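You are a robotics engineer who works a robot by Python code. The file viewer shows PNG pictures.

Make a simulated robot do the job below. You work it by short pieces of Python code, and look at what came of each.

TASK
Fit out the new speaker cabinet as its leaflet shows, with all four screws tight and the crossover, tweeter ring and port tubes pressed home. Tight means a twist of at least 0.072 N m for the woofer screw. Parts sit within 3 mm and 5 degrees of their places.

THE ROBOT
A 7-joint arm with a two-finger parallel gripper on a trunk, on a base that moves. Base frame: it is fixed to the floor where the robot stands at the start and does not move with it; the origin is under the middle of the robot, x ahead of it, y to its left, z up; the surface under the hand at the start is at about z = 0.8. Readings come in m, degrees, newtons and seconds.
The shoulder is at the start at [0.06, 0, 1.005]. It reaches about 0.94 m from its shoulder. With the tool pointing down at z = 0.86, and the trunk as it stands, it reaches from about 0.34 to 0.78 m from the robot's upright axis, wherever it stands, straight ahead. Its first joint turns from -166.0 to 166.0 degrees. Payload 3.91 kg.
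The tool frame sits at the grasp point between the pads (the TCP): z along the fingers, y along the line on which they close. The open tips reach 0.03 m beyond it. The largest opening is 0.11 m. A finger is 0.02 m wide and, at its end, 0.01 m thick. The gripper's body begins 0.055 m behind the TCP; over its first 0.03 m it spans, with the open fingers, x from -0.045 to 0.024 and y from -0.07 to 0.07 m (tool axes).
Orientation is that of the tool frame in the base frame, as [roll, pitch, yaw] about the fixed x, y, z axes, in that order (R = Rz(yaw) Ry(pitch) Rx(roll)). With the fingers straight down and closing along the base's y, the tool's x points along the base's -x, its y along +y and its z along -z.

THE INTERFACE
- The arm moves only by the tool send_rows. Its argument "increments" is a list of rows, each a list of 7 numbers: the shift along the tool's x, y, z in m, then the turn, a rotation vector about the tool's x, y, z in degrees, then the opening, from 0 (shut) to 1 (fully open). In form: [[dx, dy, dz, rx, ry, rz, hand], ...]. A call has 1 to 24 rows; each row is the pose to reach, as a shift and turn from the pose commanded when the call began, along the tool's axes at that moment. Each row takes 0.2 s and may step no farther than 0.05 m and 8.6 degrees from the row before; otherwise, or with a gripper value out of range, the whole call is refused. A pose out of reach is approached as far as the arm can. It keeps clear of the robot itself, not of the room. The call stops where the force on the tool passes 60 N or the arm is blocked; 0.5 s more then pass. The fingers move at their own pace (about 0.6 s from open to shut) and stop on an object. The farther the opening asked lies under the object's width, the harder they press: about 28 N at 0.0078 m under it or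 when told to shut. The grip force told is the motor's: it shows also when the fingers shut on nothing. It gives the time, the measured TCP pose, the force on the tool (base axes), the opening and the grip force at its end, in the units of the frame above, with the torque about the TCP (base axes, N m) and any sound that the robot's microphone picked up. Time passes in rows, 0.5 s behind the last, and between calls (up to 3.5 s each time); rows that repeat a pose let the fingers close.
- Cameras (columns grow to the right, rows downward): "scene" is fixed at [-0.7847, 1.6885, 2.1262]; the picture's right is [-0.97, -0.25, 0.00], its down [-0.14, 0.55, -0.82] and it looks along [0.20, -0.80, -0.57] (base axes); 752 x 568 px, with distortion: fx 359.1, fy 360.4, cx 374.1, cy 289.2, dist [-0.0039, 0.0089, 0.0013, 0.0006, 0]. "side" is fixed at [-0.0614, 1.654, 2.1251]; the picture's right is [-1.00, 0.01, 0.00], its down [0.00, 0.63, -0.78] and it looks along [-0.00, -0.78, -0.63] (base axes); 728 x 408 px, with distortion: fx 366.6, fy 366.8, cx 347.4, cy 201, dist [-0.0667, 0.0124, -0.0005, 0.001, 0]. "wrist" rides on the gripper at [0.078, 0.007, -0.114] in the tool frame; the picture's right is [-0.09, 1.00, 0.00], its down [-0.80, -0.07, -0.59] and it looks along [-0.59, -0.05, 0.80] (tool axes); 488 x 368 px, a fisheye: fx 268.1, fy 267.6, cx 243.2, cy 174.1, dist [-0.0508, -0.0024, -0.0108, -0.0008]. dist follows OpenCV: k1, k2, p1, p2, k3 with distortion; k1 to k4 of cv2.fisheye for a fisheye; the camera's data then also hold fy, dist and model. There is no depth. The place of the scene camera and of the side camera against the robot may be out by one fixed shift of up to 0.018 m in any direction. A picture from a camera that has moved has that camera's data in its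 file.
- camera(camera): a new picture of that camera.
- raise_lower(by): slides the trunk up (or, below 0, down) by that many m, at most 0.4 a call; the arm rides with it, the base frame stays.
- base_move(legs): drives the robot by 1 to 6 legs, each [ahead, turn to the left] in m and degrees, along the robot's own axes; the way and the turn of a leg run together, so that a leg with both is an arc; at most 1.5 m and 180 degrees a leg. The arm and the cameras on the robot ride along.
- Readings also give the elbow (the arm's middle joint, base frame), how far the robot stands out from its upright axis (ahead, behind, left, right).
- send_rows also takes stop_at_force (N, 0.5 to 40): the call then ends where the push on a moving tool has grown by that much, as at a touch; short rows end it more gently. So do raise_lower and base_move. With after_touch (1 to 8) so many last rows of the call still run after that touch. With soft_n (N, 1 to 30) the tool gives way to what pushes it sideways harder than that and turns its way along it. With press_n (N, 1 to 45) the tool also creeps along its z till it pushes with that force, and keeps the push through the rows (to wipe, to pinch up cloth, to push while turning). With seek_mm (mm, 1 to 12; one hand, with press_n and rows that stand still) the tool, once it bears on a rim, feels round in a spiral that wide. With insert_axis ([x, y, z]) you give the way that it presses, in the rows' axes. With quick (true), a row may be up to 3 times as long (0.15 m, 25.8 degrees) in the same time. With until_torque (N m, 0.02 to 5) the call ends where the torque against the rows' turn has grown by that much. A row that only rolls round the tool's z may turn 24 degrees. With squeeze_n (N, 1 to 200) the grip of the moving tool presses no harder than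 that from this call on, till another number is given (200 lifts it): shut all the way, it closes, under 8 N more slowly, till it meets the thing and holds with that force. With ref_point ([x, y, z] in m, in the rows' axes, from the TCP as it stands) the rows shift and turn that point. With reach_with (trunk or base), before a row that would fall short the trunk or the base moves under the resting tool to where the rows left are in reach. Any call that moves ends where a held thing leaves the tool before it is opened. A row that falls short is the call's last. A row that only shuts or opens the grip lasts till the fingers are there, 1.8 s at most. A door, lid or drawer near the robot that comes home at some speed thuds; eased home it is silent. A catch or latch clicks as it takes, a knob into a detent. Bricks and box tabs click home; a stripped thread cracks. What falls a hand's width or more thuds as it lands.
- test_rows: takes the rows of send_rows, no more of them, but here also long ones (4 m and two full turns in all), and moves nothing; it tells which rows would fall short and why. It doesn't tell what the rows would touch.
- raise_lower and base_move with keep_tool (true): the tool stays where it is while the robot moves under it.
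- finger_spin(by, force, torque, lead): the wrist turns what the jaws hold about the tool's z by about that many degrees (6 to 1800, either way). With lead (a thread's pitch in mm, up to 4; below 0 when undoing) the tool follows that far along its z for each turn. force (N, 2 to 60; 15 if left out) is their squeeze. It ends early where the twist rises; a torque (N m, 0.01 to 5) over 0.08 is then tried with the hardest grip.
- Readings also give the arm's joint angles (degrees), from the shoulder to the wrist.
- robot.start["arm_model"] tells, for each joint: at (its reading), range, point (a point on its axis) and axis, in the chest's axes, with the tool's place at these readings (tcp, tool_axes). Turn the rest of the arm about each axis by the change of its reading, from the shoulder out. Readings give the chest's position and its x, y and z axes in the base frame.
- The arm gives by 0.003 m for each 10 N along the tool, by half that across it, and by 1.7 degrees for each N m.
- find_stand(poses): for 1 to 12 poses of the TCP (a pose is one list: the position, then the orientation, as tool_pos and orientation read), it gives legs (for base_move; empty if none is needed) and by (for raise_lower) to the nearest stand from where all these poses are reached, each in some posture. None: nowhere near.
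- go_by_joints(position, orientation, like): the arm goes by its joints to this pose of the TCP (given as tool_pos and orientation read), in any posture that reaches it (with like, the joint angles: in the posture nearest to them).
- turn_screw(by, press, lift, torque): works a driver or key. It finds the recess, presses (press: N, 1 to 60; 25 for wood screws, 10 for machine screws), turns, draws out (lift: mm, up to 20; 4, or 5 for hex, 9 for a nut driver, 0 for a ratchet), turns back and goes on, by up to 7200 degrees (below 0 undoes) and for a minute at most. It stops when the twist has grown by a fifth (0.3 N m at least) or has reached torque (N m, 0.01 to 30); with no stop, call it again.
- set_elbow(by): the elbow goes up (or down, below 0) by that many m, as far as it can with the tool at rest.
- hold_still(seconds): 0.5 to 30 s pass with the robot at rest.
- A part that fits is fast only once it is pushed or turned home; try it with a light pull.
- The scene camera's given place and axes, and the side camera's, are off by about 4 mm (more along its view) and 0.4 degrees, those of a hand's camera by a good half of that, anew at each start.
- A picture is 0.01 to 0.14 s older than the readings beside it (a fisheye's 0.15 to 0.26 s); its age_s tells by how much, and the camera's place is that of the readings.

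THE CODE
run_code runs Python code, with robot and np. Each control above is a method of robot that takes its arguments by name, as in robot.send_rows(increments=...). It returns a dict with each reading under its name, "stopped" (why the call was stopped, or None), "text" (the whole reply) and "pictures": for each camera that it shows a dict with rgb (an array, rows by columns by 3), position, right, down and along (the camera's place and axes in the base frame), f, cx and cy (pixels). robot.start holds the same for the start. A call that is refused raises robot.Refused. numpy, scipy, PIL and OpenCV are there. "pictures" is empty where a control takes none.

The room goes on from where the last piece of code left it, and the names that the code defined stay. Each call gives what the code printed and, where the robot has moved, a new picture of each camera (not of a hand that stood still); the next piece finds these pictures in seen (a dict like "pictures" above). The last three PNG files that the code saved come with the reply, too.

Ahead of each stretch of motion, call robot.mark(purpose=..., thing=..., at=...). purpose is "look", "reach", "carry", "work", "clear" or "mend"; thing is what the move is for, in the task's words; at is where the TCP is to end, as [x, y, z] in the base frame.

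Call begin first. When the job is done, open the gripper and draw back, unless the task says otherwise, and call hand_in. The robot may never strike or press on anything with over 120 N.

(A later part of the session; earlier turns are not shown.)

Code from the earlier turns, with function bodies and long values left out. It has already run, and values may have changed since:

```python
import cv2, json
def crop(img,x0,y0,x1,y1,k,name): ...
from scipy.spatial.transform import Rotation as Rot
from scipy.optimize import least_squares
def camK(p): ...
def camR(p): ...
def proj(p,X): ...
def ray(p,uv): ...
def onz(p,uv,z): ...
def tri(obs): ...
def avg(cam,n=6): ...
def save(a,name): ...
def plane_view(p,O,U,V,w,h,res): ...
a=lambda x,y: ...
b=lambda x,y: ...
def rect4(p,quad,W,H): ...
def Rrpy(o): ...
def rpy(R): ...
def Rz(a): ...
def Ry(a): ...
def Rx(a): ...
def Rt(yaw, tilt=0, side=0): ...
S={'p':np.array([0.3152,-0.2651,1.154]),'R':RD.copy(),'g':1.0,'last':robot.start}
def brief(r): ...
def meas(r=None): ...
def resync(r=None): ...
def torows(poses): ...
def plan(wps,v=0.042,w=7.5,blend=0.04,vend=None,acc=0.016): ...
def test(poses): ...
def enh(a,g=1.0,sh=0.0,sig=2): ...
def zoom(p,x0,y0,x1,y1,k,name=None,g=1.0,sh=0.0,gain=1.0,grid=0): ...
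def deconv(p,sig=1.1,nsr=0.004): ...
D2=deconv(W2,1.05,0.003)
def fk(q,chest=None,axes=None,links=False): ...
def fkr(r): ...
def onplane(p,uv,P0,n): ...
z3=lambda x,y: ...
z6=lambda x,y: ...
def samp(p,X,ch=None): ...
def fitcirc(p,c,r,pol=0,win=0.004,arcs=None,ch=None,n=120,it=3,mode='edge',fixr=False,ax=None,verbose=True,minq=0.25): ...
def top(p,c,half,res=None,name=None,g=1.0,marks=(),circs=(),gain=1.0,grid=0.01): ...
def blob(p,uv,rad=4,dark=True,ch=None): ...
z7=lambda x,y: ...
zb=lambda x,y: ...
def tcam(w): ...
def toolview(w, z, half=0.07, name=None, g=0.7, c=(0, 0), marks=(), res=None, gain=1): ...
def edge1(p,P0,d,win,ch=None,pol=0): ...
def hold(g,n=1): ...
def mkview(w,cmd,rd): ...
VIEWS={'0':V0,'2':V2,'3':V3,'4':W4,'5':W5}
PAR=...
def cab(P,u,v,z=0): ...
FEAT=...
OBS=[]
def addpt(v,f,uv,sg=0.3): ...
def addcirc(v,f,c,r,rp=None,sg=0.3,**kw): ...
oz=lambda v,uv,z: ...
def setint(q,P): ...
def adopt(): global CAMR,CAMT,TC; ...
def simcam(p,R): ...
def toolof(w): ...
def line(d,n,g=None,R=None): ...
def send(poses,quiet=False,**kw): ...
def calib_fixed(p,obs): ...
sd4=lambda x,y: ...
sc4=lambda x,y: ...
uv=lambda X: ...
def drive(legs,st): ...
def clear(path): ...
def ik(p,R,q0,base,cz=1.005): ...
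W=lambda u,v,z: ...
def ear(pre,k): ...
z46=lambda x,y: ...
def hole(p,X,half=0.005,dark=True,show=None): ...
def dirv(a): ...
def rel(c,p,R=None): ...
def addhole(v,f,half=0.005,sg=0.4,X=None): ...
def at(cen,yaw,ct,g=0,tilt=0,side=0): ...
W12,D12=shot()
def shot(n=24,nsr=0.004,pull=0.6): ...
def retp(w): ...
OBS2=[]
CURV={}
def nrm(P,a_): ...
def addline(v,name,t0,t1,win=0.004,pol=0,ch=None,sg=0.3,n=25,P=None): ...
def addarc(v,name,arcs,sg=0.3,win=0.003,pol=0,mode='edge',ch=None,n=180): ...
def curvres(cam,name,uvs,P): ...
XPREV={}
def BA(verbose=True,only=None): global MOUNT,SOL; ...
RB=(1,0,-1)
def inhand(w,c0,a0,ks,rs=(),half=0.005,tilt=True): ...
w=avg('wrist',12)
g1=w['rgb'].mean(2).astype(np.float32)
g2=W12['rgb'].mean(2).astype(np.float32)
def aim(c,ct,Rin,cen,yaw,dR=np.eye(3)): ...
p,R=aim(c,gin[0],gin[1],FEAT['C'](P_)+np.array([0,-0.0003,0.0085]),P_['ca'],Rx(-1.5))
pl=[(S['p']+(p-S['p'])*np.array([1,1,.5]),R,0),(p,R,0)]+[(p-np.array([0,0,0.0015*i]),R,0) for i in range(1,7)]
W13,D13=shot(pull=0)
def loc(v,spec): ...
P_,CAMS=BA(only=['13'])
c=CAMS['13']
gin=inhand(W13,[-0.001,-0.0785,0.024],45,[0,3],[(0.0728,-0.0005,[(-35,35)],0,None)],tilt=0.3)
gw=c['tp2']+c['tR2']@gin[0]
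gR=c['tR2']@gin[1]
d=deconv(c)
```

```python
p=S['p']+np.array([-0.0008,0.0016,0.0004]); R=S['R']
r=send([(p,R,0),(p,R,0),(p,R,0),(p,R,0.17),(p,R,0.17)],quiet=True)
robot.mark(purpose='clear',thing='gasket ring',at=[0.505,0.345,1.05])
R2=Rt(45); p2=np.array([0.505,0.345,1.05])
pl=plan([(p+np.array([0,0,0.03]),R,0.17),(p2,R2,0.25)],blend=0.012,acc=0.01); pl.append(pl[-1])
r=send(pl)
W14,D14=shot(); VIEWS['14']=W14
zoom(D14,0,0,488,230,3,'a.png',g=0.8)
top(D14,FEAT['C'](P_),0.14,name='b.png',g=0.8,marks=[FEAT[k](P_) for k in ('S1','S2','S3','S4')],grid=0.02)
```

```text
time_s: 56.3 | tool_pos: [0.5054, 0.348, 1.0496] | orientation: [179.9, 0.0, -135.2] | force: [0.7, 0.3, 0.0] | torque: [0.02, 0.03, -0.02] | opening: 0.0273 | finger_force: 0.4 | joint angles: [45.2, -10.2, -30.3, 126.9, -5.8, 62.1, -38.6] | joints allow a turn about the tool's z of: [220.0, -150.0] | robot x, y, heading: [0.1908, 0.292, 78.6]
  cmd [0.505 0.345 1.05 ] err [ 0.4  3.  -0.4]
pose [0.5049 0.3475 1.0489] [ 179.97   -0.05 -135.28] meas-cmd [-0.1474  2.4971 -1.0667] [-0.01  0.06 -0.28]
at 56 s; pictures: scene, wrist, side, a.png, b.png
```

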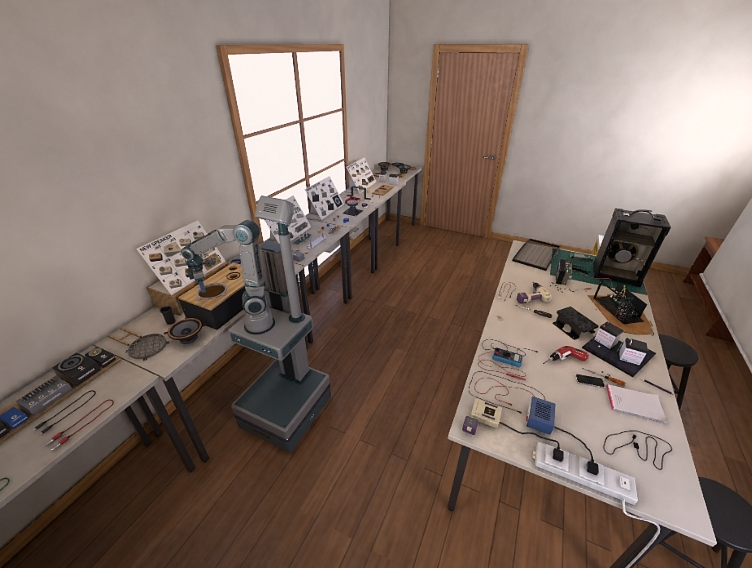

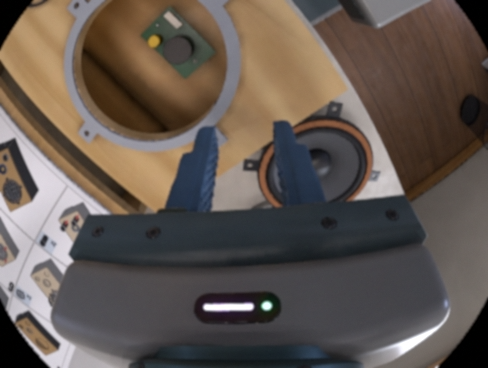

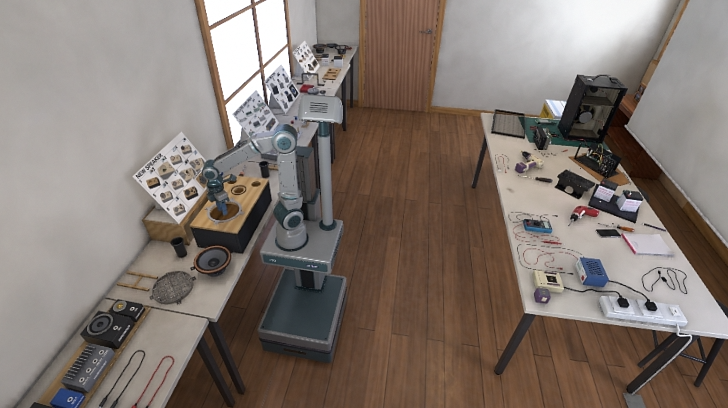

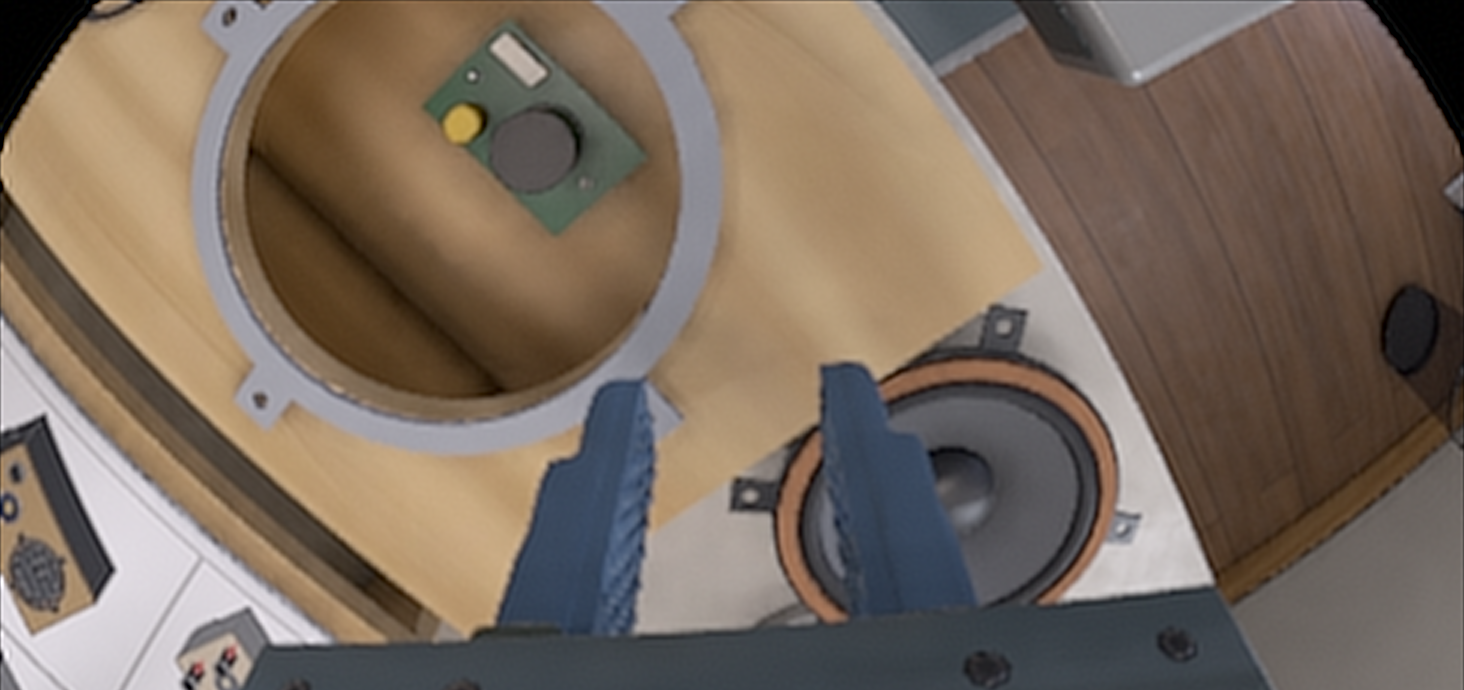

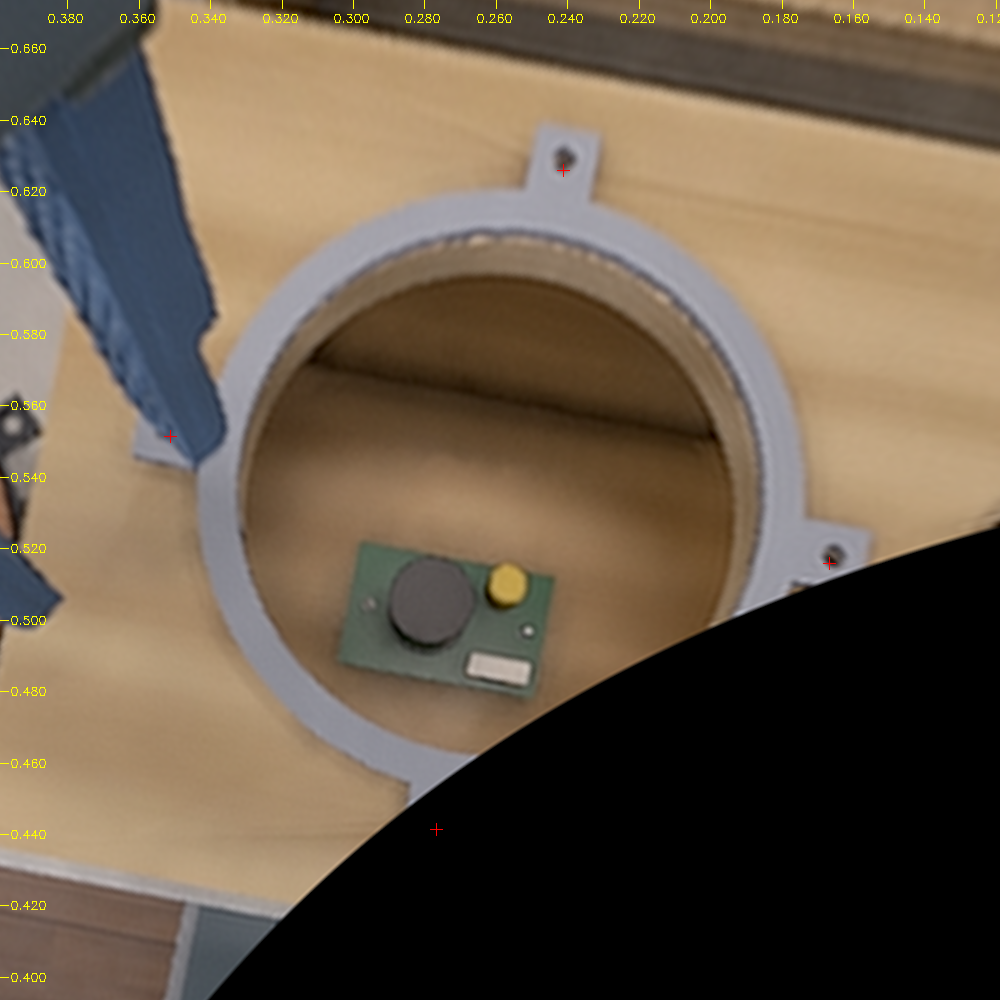

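```python
loc('14',[('near',-0.125,-0.06),('left',0.04,0.115),('left',-0.03,-0.01),('far',-0.12,0.08,0.4)])
for f in ('w1','w2','w3'): addhole('14',f,0.004,0.5)
P_,CAMS=BA(only=['14']); adopt(); c=CAMS['14']; d=deconv(c)
for k in ('S1','S3'): print(k,(hole(c,FEAT[k](P_)+np.array([0,0,0.002]),0.005)-FEAT[k](P_))*1000)
for zz in (0.001,0.002,0.003):
    cc,_,_=fitcirc(c,FEAT['C'](P_)+np.array([0,0,zz]),0.0838,ch=RB,pol=1,arcs=[(-90,-25),(5,45),(90,160)]); print((cc-FEAT['C'](P_))*1000)
save(np.hstack([top(d,FEAT[k](P_),0.015,res=0.00005,g=0.8,marks=[FEAT[k](P_)],grid=0.005) for k in ('S3','S1')]),'a.png')
wc=np.array([P_['wx'],P_['wy'],P_['wz']]); print(wc,P_['wa'])
top(d,wc,0.11,name='b.png',g=0.6,marks=[wc],grid=0.02)
top(deconv(CAMS['8']),wc,0.11,name='c.png',g=0.6,marks=[wc],grid=0.02)
```

```text
14 near off -0.15 mm slope 0.08 deg n 25
14 left off 0.57 mm slope -0.16 deg n 18
14 left off -0.05 mm slope 0.00 deg n 22
14 far off -0.60 mm slope -0.04 deg n 25
{'cx': 0.5336, 'cy': 0.259, 'cz': 0.9508, 'ca': -10.8744, 'rb': 0.0939, 'rh': 0.0725, 'pz': 0.82, 'pd': 0.0359, 'tv': -0.1722, 'pv': -0.2425, 'pu': 0.0697, 'rp': 0.0244, 'rt': 0.0379, 'tz': 0.0018, 'ev': -0.2974, 'eu': 0.1221, 'tipz': 0.0281, 'tipx': 0.0001, 'fs': 1.0027, 'dk': -0.0023, 'dcx': 0.6685, 'dcy': -0.1229, 'gx': 0.896, 'gy': 0.5812, 'gz': 0.814, 'ga': 34.1135, 'rx': 0.711, 'ry': 0.6153, 'rz': 0.8044, 'ra': 35.3469, 'wx': 0.5432, 'wy': 0.5094, 'wz': 0.8712, 'wa': 34.1708, 'rgo': 0.0828, 'el': 0.1289}
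mount [  78.2106    6.428  -114.3335] [ 0.0272 -0.2568  0.0352] cost 31.74753946023796
14 [-0.14 -0.38  0.09] [ 0.   -0.07  0.06] [('w1', [0.0, 0.3]), ('w2', [-0.1, 0.1]), ('w3', [-0.1, -0.1])] [('near', -0.03, 0.05), ('left', 0.18, 0.27), ('left', -0.14, 0.21), ('far', -0.0, 0.12)]
S1 [ 1.2221 -0.5838  2.    ]
S3 [ 1.6378 -0.3279  2.    ]
circ [0.5353 0.2585 0.9518] r 0.0848 n 60 mad 0.11
[ 1.6459 -0.5493  1.    ]
circ [0.5349 0.2586 0.9528] r 0.0844 n 60 mad 0.10
[ 1.2195 -0.3702  2.    ]
circ [0.5344 0.2588 0.9538] r 0.0840 n 60 mad 0.10
[ 0.7893 -0.1936  3.    ]
[0.5432 0.5094 0.8712] 34.17079378910455
at 56 s; pictures: a.png, b.png, c.png
```

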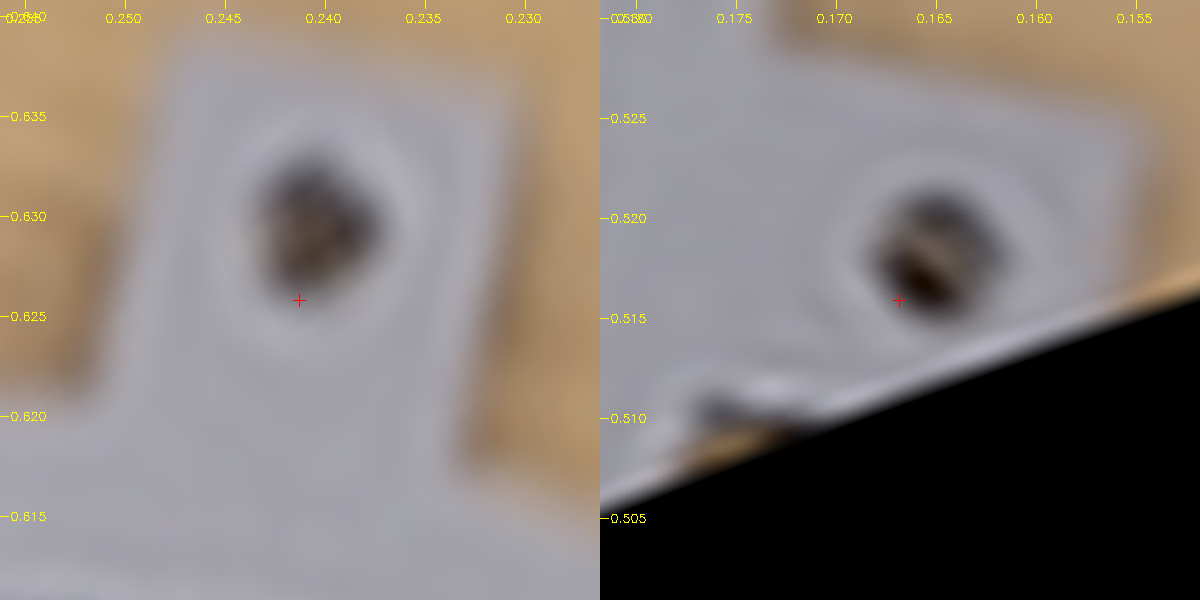

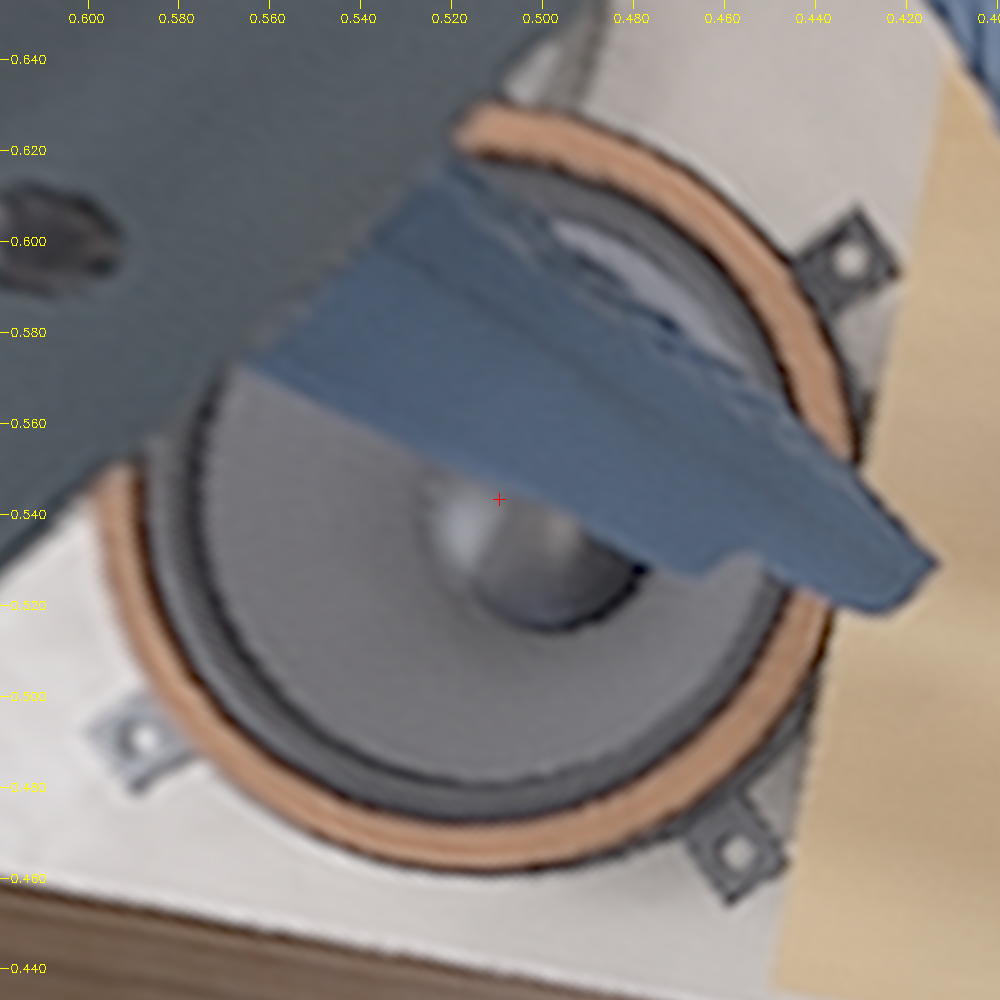

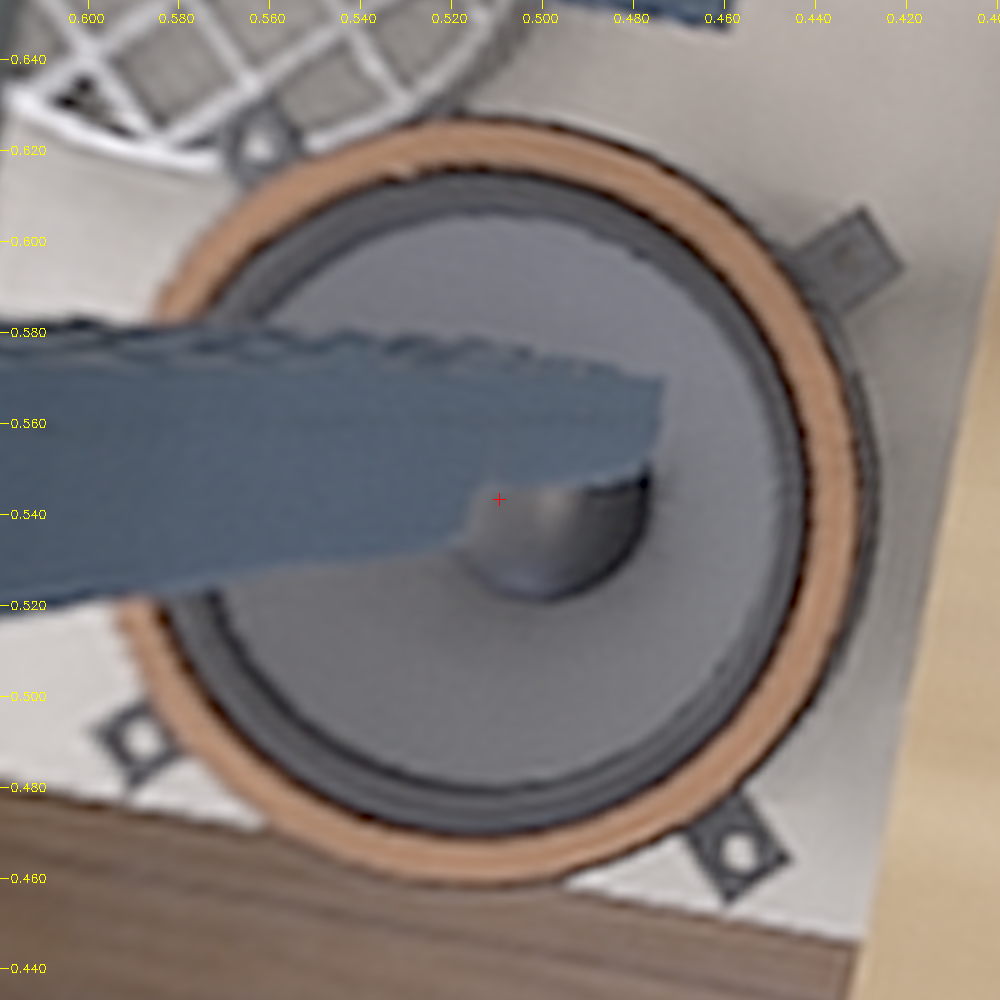

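```python
def rz_fit(views,cen,r0,z0,side,pol,ch,half=75,win=0.003,skip={}):
    obs=[]
    for v in views:
        p=CAMS[v]; d=cen-p['position']; a0=np.degrees(np.arctan2(d[1],d[0]))+(0 if side=='far' else 180)
        an=np.arange(a0-half,a0+half,3.); an=[a_ for a_ in an if not any((a_-lo)%360<=hi-lo for lo,hi in skip.get(v,[]))]
        E=np.array([edge1(p,np.array([cen[0],cen[1],z0])+r0*dirv(a_),dirv(a_),win,ch,pol) for a_ in an]); obs.append((p,proj(p,E)))
    f=lambda x:np.concatenate([(np.linalg.norm((onz(p,u,x[1])-cen)[:,:2],axis=1)-x[0])*1000 for p,u in obs])
    so=least_squares(f,[r0,z0],loss='cauchy',f_scale=0.3,x_scale=0.001); print(side,so.x,'mad',np.median(np.abs(so.fun)).round(2),len(so.fun)); return so.x
sk={'14':[(5,90),(240,300)],'8':[(60,110)],'2':[(250,275)]}
print('outer top'); rz_fit(['2','8','14'],wc,0.081,0.879,'far',-1,RB,skip=sk)
print('outer bottom'); rz_fit(['2','8','14'],wc,0.082,0.873,'near',-1,RB,skip=sk)
print('inner top'); rz_fit(['2','8','14'],wc,0.0725,0.879,'near',1,RB,skip=sk)
print('inner bottom'); rz_fit(['2','8','14'],wc,0.0725,0.874,'far',1,RB,skip=sk)
zoom(D2,375,10,488,150,8,'a.png',g=0.6)
zoom(D14,235,95,395,210,8,'b.png',g=0.6)
```

```text
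outer top
far [0.0808 0.8796] mad 0.22 104
outer bottom
near [0.081  0.8773] mad 0.16 121
inner top
near [0.0725 0.8796] mad 0.11 121
inner bottom
far [0.0748 0.8747] mad 0.09 104
at 56 s; pictures: a.png, b.png
```

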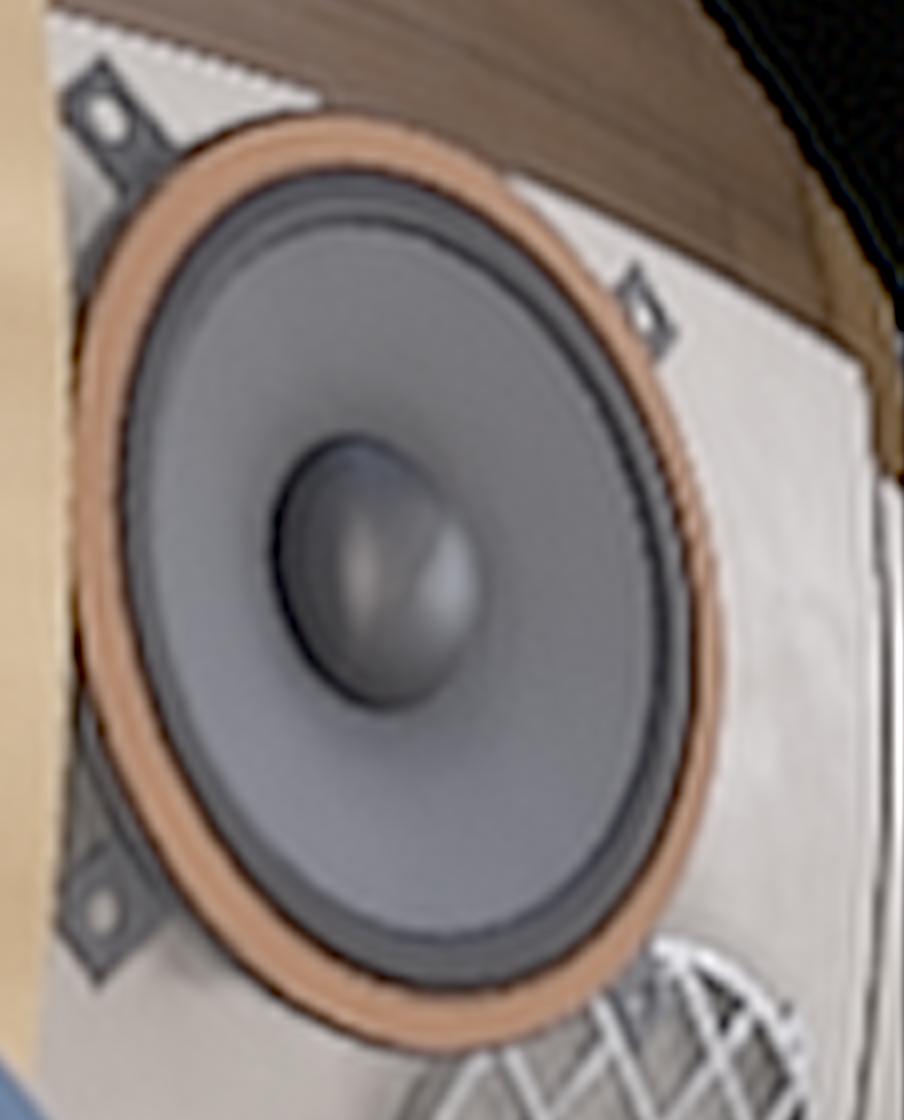

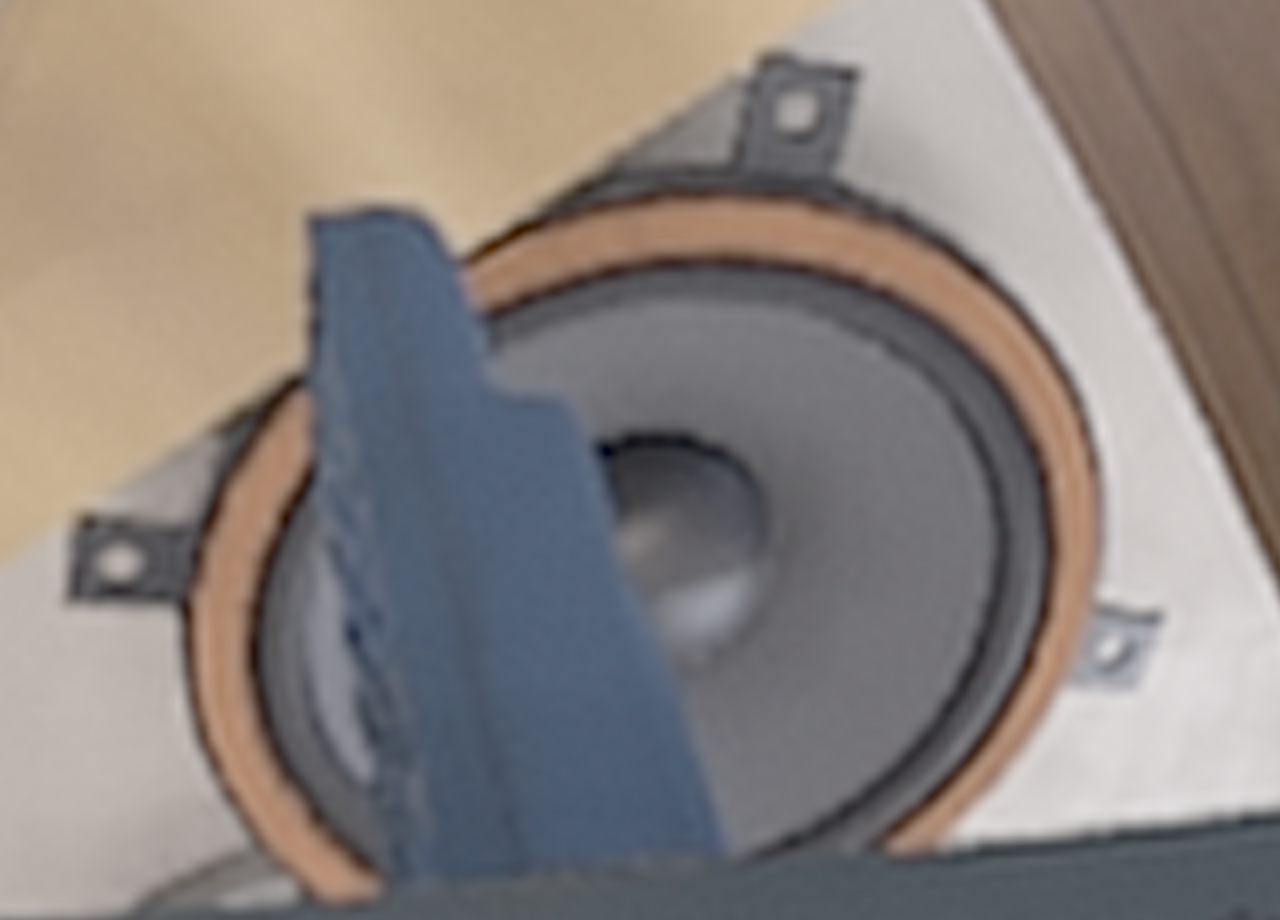

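```python
wa=P_['wa']+90; g=wc+0.088*dirv(wa); g[2]=0.935
p,R=rel(c,g,Rt(wa-90))
robot.mark(purpose='reach',thing='woofer',at=[g[0],g[1],0.9])
pl=plan([([p[0],p[1]-0.02,1.03],R,0.38),(p,R,0.38)],blend=0.045,acc=0.012,vend=0.005); test(pl)
r=send(pl)
W15,D15=shot(); VIEWS['15']=W15
zoom(D15,0,0,488,230,3,'a.png',g=0.6)
zoom(D15,150,60,300,180,8,'b.png',g=0.5)
```

```text
10 rows: every row is in reach
time_s: 58.6 | tool_pos: [0.4952, 0.582, 0.9334] | orientation: [-179.9, 0.0, -145.8] | force: [0.5, 0.2, -0.1] | torque: [0.02, -0.02, -0.02] | opening: 0.0412 | finger_force: 0.0 | joint angles: [30.7, 11.3, -10.9, 126.3, 3.1, 42.6, 0.7] | joints allow a turn about the tool's z of: [230.0, -180.0] | robot x, y, heading: [0.1908, 0.292, 78.6]
  cmd [0.4939 0.5816 0.9353] err [ 1.2618  0.4483 -1.9416]
pose [0.4952 0.5821 0.9333] [-179.9    -0.03 -145.82] meas-cmd [ 1.3093  0.5598 -2.0725] [-0.11 -0.06 -0.13]
at 59 s; pictures: scene, wrist, side, a.png, b.png
```

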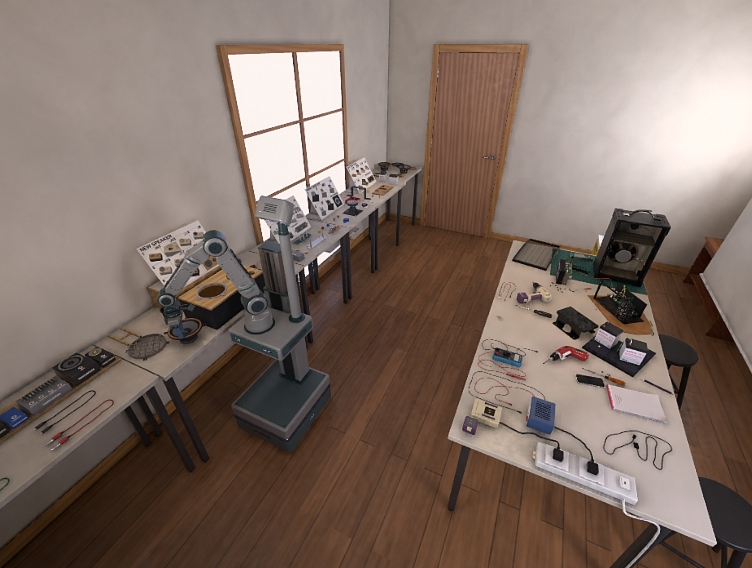

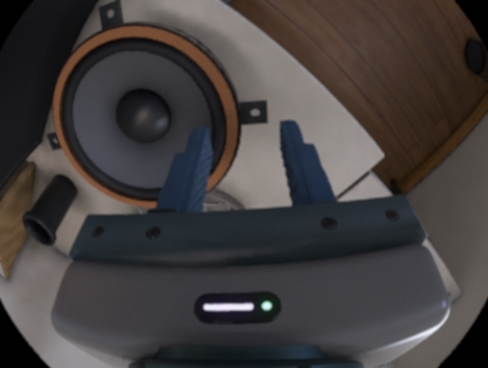

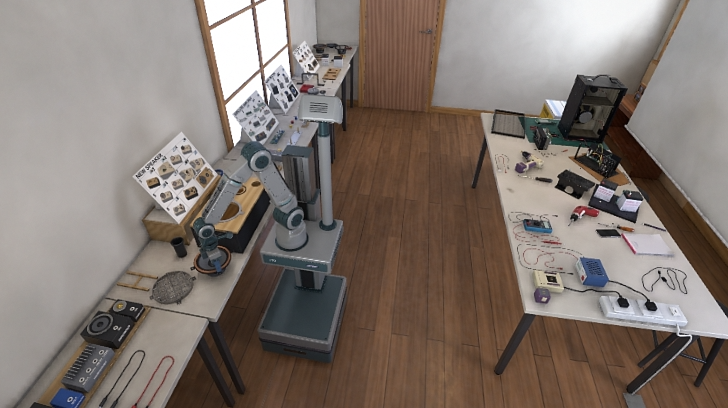

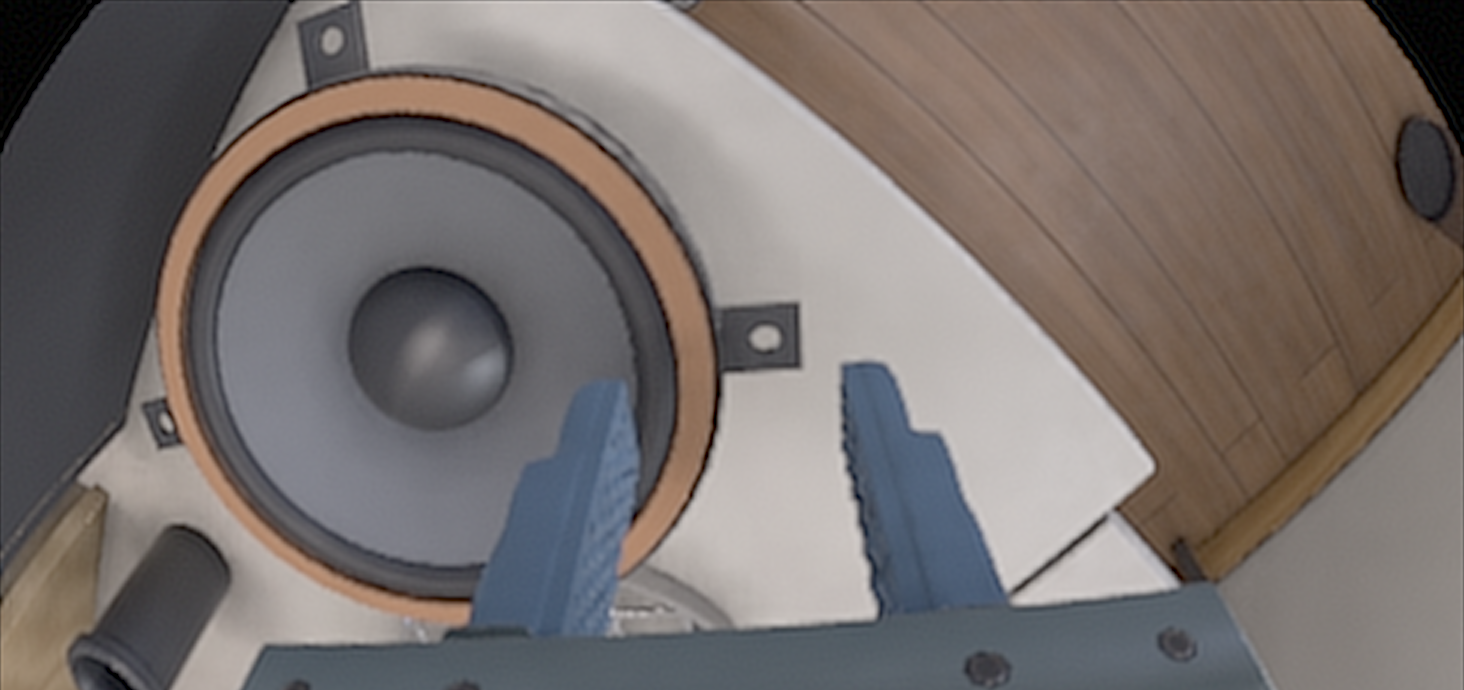

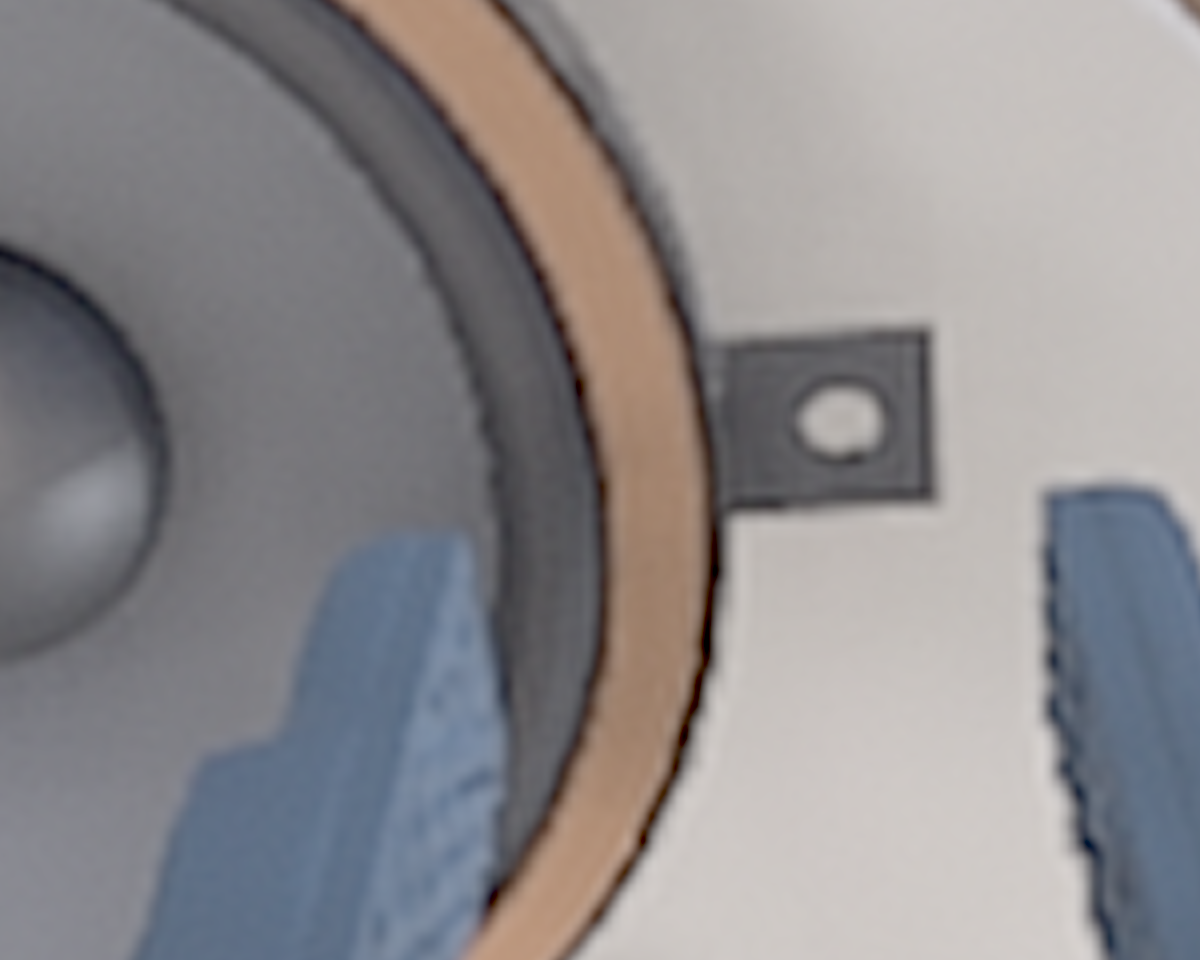

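```python
addhole('15','w1',0.005,0.3); addhole('15','w2',0.005,0.3)
P_,CAMS=BA(only=['15']); c=CAMS['15']; wc=np.array([P_['wx'],P_['wy'],P_['wz']]); print(c['tp2'])
sk['15']=[(40,118)]
vs=['2','8','14','15']
print('outer top'); rz_fit(vs,wc,0.081,0.879,'far',-1,RB,skip=sk)
print('outer bottom'); rz_fit(vs,wc,0.082,0.876,'near',-1,RB,skip=sk)
print('inner top'); rz_fit(vs,wc,0.0725,0.879,'near',1,RB,skip=sk)
print('inner bottom'); rz_fit(vs,wc,0.074,0.875,'far',1,RB,skip=sk)
print('roll/cone far'); rz_fit(vs,wc,0.063,0.871,'far',-1,None,skip=sk,win=0.004)
print('roll/cone near'); rz_fit(vs,wc,0.063,0.873,'near',-1,None,skip=sk,win=0.004)
print('frame near bottom'); rz_fit(['8','15'],wc,0.083,0.870,'near',1,(0,0,1),skip={'8':[(205,225),(295,315)],'15':[(115,135),(205,250)]},half=50,win=0.004)
top(deconv(c),wc+0.08*dirv(wa),0.04,name='a.png',g=0.45,marks=[FEAT['w1'](P_)],grid=0.005)
zoom(D15,40,60,130,215,7,'b.png',g=0.45)
```

```text
{'cx': 0.5337, 'cy': 0.259, 'cz': 0.9508, 'ca': -10.9031, 'rb': 0.0939, 'rh': 0.0725, 'pz': 0.8201, 'pd': 0.0359, 'tv': -0.1723, 'pv': -0.2427, 'pu': 0.0698, 'rp': 0.0245, 'rt': 0.0379, 'tz': 0.0017, 'ev': -0.2976, 'eu': 0.1221, 'tipz': 0.0281, 'tipx': -0.0, 'fs': 1.0018, 'dk': -0.0023, 'dcx': 0.3681, 'dcy': 0.189, 'gx': 0.896, 'gy': 0.5813, 'gz': 0.8142, 'ga': 33.9916, 'rx': 0.7109, 'ry': 0.6158, 'rz': 0.8047, 'ra': 35.2408, 'wx': 0.5431, 'wy': 0.5094, 'wz': 0.8719, 'wa': 34.6491, 'rgo': 0.0828, 'el': 0.129}
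mount [  78.0643    6.4679 -114.0849] [ 0.0749 -0.3424  0.1391] cost 49.37458215814214
15 [ 0.03 -0.29 -1.74] [ 0.11 -0.02 -0.47] [('w1', [-0.5, 0.3]), ('w2', [0.4, -0.4])] []
[0.4953 0.5818 0.9315]
outer top
far [0.0806 0.8803] mad 0.45 148
outer bottom
near [0.0811 0.8783] mad 0.22 162
inner top
near [0.0726 0.8799] mad 0.16 162
inner bottom
far [0.0734 0.8778] mad 0.35 148
roll/cone far
far [0.0615 0.8749] mad 0.31 148
roll/cone near
near [0.0613 0.8724] mad 0.48 162
frame near bottom
near [0.0817 0.8652] mad 0.36 51
at 59 s; pictures: a.png, b.png
```

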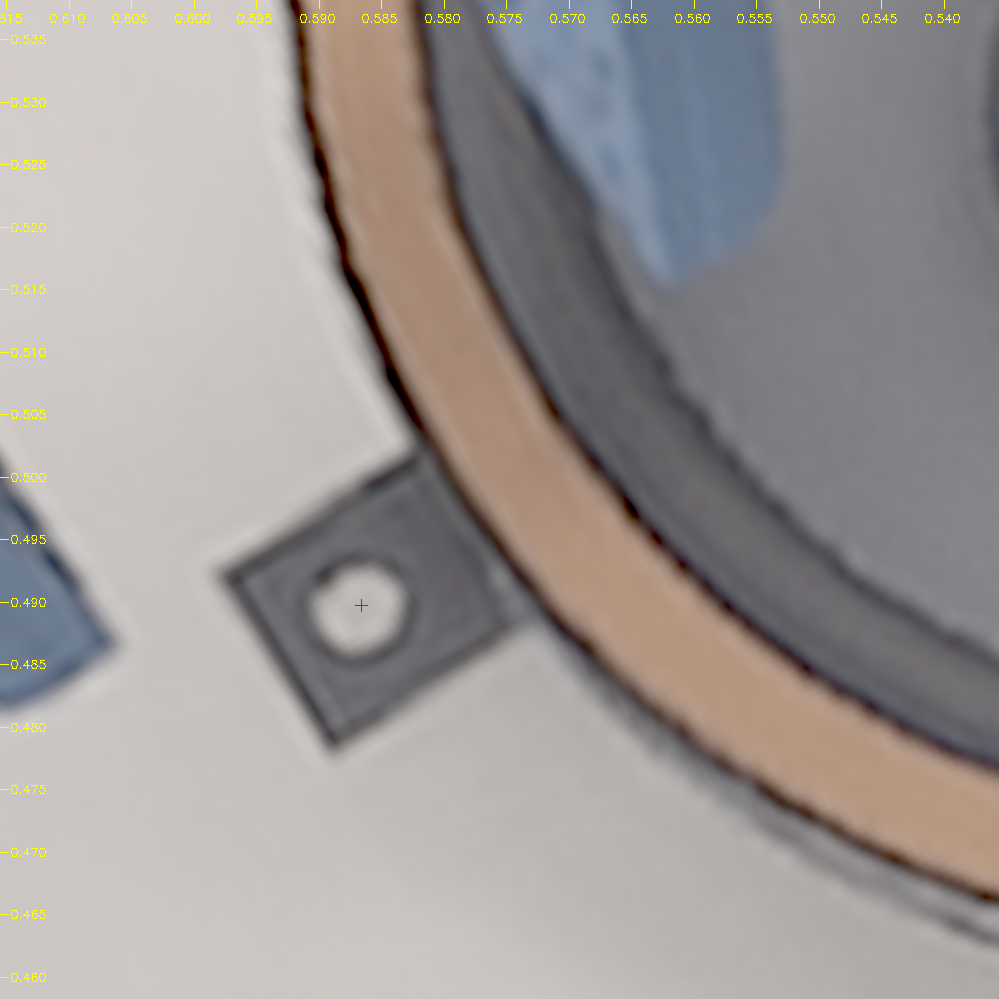

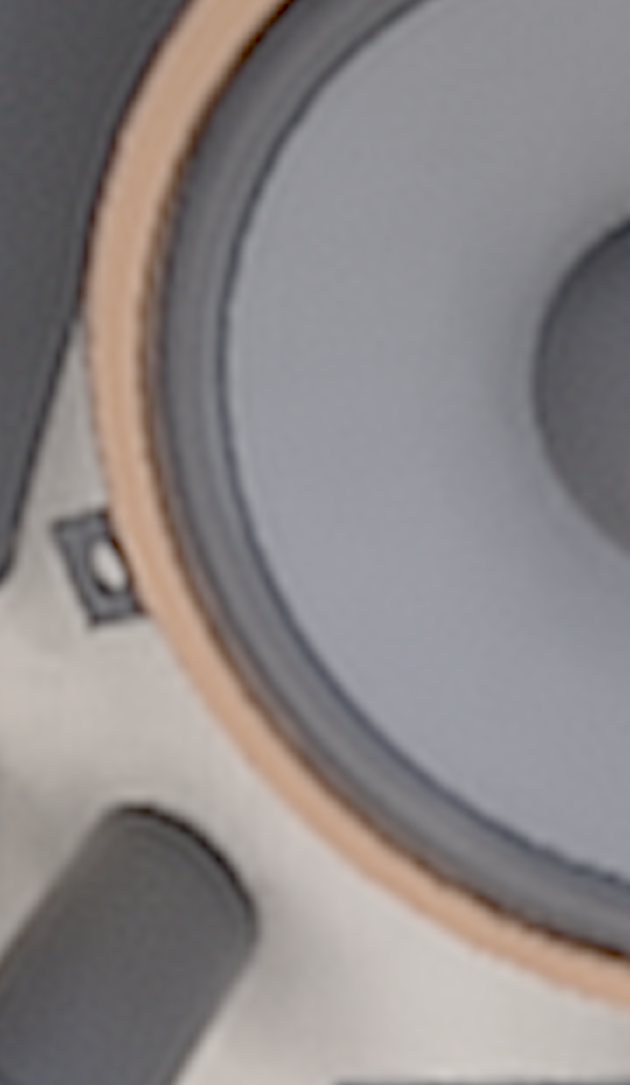

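```python
PAR.update({'wt':(0.88,1),'wri':(0.0725,1),'wro':(0.081,1),'wdx':(0,0.001),'wdy':(0,0.001)}); SOL.update({'wt':0.8797,'wri':0.0725,'wro':0.0808,'wdx':0,'wdy':0})
CURV['wi']=lambda P:('circ',np.array([P['wx']+P['wdx'],P['wy']+P['wdy'],P['wt']]),P['wri']); CURV['wo']=lambda P:('circ',np.array([P['wx']+P['wdx'],P['wy']+P['wdy'],P['wt']]),P['wro'])
def arcs_for(v,cen,side,half,skip):
    d=cen-CAMS[v]['position']; a0=np.degrees(np.arctan2(d[1],d[0]))+(0 if side=='far' else 180)
    return [(a_,a_+2) for a_ in np.arange(a0-half,a0+half,2) if not any((a_-lo)%360<=hi-lo for lo,hi in skip)]
sk['15']=[(25,118)]
for v in vs:
    addarc(v,'wi',arcs_for(v,wc,'near',85,sk[v]),pol=1,ch=RB); addarc(v,'wo',arcs_for(v,wc,'far',85,sk[v]),pol=-1,ch=RB)
P_,CAMS=BA(only=vs); c=CAMS['15']; wc=np.array([P_['wx'],P_['wy'],P_['wz']])
for f in ('w1','w2','w3'):
    t=tri([(CAMS[o[0]],o[2]) for o in OBS if o[1]==f]); d=t[0]-wc; print(f,t,np.hypot(d[0],d[1]),np.degrees(np.arctan2(d[1],d[0])))
```

```text
circ [0.5433 0.5093 0.8797] r 0.0725 n 73 mad 0.06
circ [0.5433 0.51   0.8797] r 0.0808 n 85 mad 0.19
circ [0.5433 0.5095 0.8797] r 0.0725 n 85 mad 0.10
circ [0.5433 0.5097 0.8797] r 0.0808 n 60 mad 0.17
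circ [0.5431 0.5095 0.8797] r 0.0725 n 56 mad 0.10
circ [0.5434 0.5093 0.8797] r 0.0808 n 40 mad 0.20
circ [0.542  0.5115 0.8797] r 0.0725 n 65 mad 0.25
numpy/_core/fromnumeric.py:3860: RuntimeWarning: Mean of empty slice.
  return _methods._mean(a, axis=axis, dtype=dtype,
numpy/_core/_methods.py:144: RuntimeWarning: invalid value encountered in divide
  ret = ret.dtype.type(ret / rcount)
circ [0.5458 0.5092 0.8797] r 0.0808 n 11 mad 0.31
{'cx': 0.5336, 'cy': 0.2593, 'cz': 0.9506, 'ca': -10.8996, 'rb': 0.0938, 'rh': 0.0725, 'pz': 0.8193, 'pd': 0.0359, 'tv': -0.172, 'pv': -0.2422, 'pu': 0.0696, 'rp': 0.0244, 'rt': 0.0378, 'tz': 0.0019, 'ev': -0.297, 'eu': 0.122, 'tipz': 0.0284, 'tipx': -0.0002, 'fs': 1.0016, 'dk': -0.0018, 'dcx': 0.5974, 'dcy': 0.5868, 'gx': 0.8959, 'gy': 0.5815, 'gz': 0.8137, 'ga': 34.0028, 'rx': 0.711, 'ry': 0.6159, 'rz': 0.8044, 'ra': 35.2656, 'wx': 0.5429, 'wy': 0.5099, 'wz': 0.8709, 'wa': 34.6495, 'rgo': 0.0829, 'el': 0.1289, 'wt': 0.8782, 'wri': 0.0731, 'wro': 0.0813, 'wdx': 0.0002, 'wdy': 0.001}
mount [  77.7102    6.1523 -113.8554] [-0.0552 -0.3683  0.0714] cost 78.046061029406
2 [-0.09 -0.12 -0.34] [-0.03 -0.05  0.02] [('S1', [-0.0, -0.1]), ('S2', [-0.0, 0.2]), ('S3', [0.0, -0.2]), ('P1', [0.0, 0.0]), ('P2', [0.0, 0.1]), ('TW', [-0.2, -0.0]), ('PF', [0.0, 0.1]), ('PB', [-0.0, 0.1]), ('w2', [-0.3, 0.3]), ('w1', [-0.4, -0.5]), ('w3', [0.7, 0.1])] [('left', 0.02, 0.25), ('right', 0.0, 0.29), ('wi', -0.06, 0.14), ('wo', -0.01, 0.23)]
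8 [ 0.28  1.03 -0.35] [ 0.16 -0.02 -0.01] [('S2', [-0.2, -0.1]), ('g2', [-0.3, -0.0]), ('g3', [0.3, -0.1]), ('r3', [0.0, 0.8]), ('w2', [-0.4, -0.2]), ('w1', [0.2, -0.7])] [('left', -0.09, 0.2), ('far', 0.1, 0.13), ('wi', -0.02, 0.12), ('wo', -0.09, 0.24)]
14 [-0.02 -0.65  0.52] [ 0.05 -0.02  0.2 ] [('w1', [-0.1, -0.1]), ('w2', [-0.7, 0.1]), ('w3', [-0.1, 0.3])] [('near', 0.04, 0.08), ('left', 0.11, 0.29), ('left', -0.09, 0.21), ('far', -0.01, 0.11), ('wi', -0.12, 0.14), ('wo', -0.09, 0.28)]
15 [ 0.47 -0.35 -3.51] [ 0.31  0.34 -0.46] [('w1', [0.0, 0.5]), ('w2', [0.1, -0.6])] [('wi', 0.19, 0.66), ('wo', 0.2, 0.25)]
w1 (array([0.4898, 0.5874, 0.871 ]), [[0.1, -0.4], [-0.2, -0.3], [-0.1, 0.2], [0.4, 1.2]]) 0.09401217892458257 124.37880020784893
w2 (array([0.4654, 0.4568, 0.8714]), [[-0.1, 0.1], [0.0, 0.0], [-0.3, 0.3], [0.2, -0.8]]) 0.09385306748163465 -145.59287534167595
w3 (array([0.5963, 0.4327, 0.8697]), [[0.2, 0.0], [-0.1, -0.2]]) 0.09385906662831336 -55.33600877324772
at 59 s; pictures: none, as the robot has not moved
```

```python
r=robot.hold_still(seconds=0.5); S['last']=r; brief(r)
W15b,D15b=shot(pull=0)
print(np.abs(W15b['rgb']-W15['rgb']).mean(),W15b['raw']['position'],W15['raw']['position'])
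for w in (W15,W15b):
    print([hole(w,FEAT[f](P_),0.005) for f in ('w1','w2')])
    fitcirc(w,[wc[0],wc[1],0.8797],0.0725,pol=1,ch=RB,arcs=[(125,290)]); fitcirc(w,[wc[0],wc[1],0.8797],0.0808,pol=-1,ch=RB,arcs=[(-80,20)],win=0.006)
top(D15b,[wc[0],wc[1],0.8797],0.115,name='a.png',g=0.5,circs=[([0.5433,0.5094,0.8797],0.0725),([0.5433,0.5094,0.8797],0.0808)],marks=[FEAT['w%d'%k](P_) for k in range(4)],grid=0.02)
```

```text
time_s: 59.1 | tool_pos: [0.4951, 0.5815, 0.9337] | orientation: [-179.9, 0.1, -145.8] | force: [0.4, -0.1, -0.3] | mean force: [0.31, 0.2, -0.02] | torque: [-0.01, 0.0, -0.02] | opening: 0.0412 | finger_force: 0.0 | joint angles: [30.7, 11.2, -10.9, 126.3, 3.1, 42.6, 0.6] | robot x, y, heading: [0.1908, 0.292, 78.6]
pose [0.4945 0.5811 0.9328] [-179.97    0.07 -145.8 ] meas-cmd [-0.2545 -0.8257 -1.2788] [ 0.03 -0.08 -0.07]
1.9351008 [0.4275 0.5422 1.0472] [0.4289 0.5442 1.0485]
[array([0.4902, 0.5876, 0.8709]), array([0.4682, 0.454 , 0.8709])]
circ [0.5414 0.5115 0.8797] r 0.0712 n 55 mad 0.06
circ [0.5402 0.5116 0.8797] r 0.0799 n 33 mad 0.09
[array([0.4894, 0.5865, 0.8709]), array([0.4646, 0.4562, 0.8709])]
circ [0.5413 0.5092 0.8797] r 0.0722 n 55 mad 0.06
circ [0.5398 0.5094 0.8797] r 0.0812 n 33 mad 0.09
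at 59 s; pictures: scene, wrist, side, a.png
```

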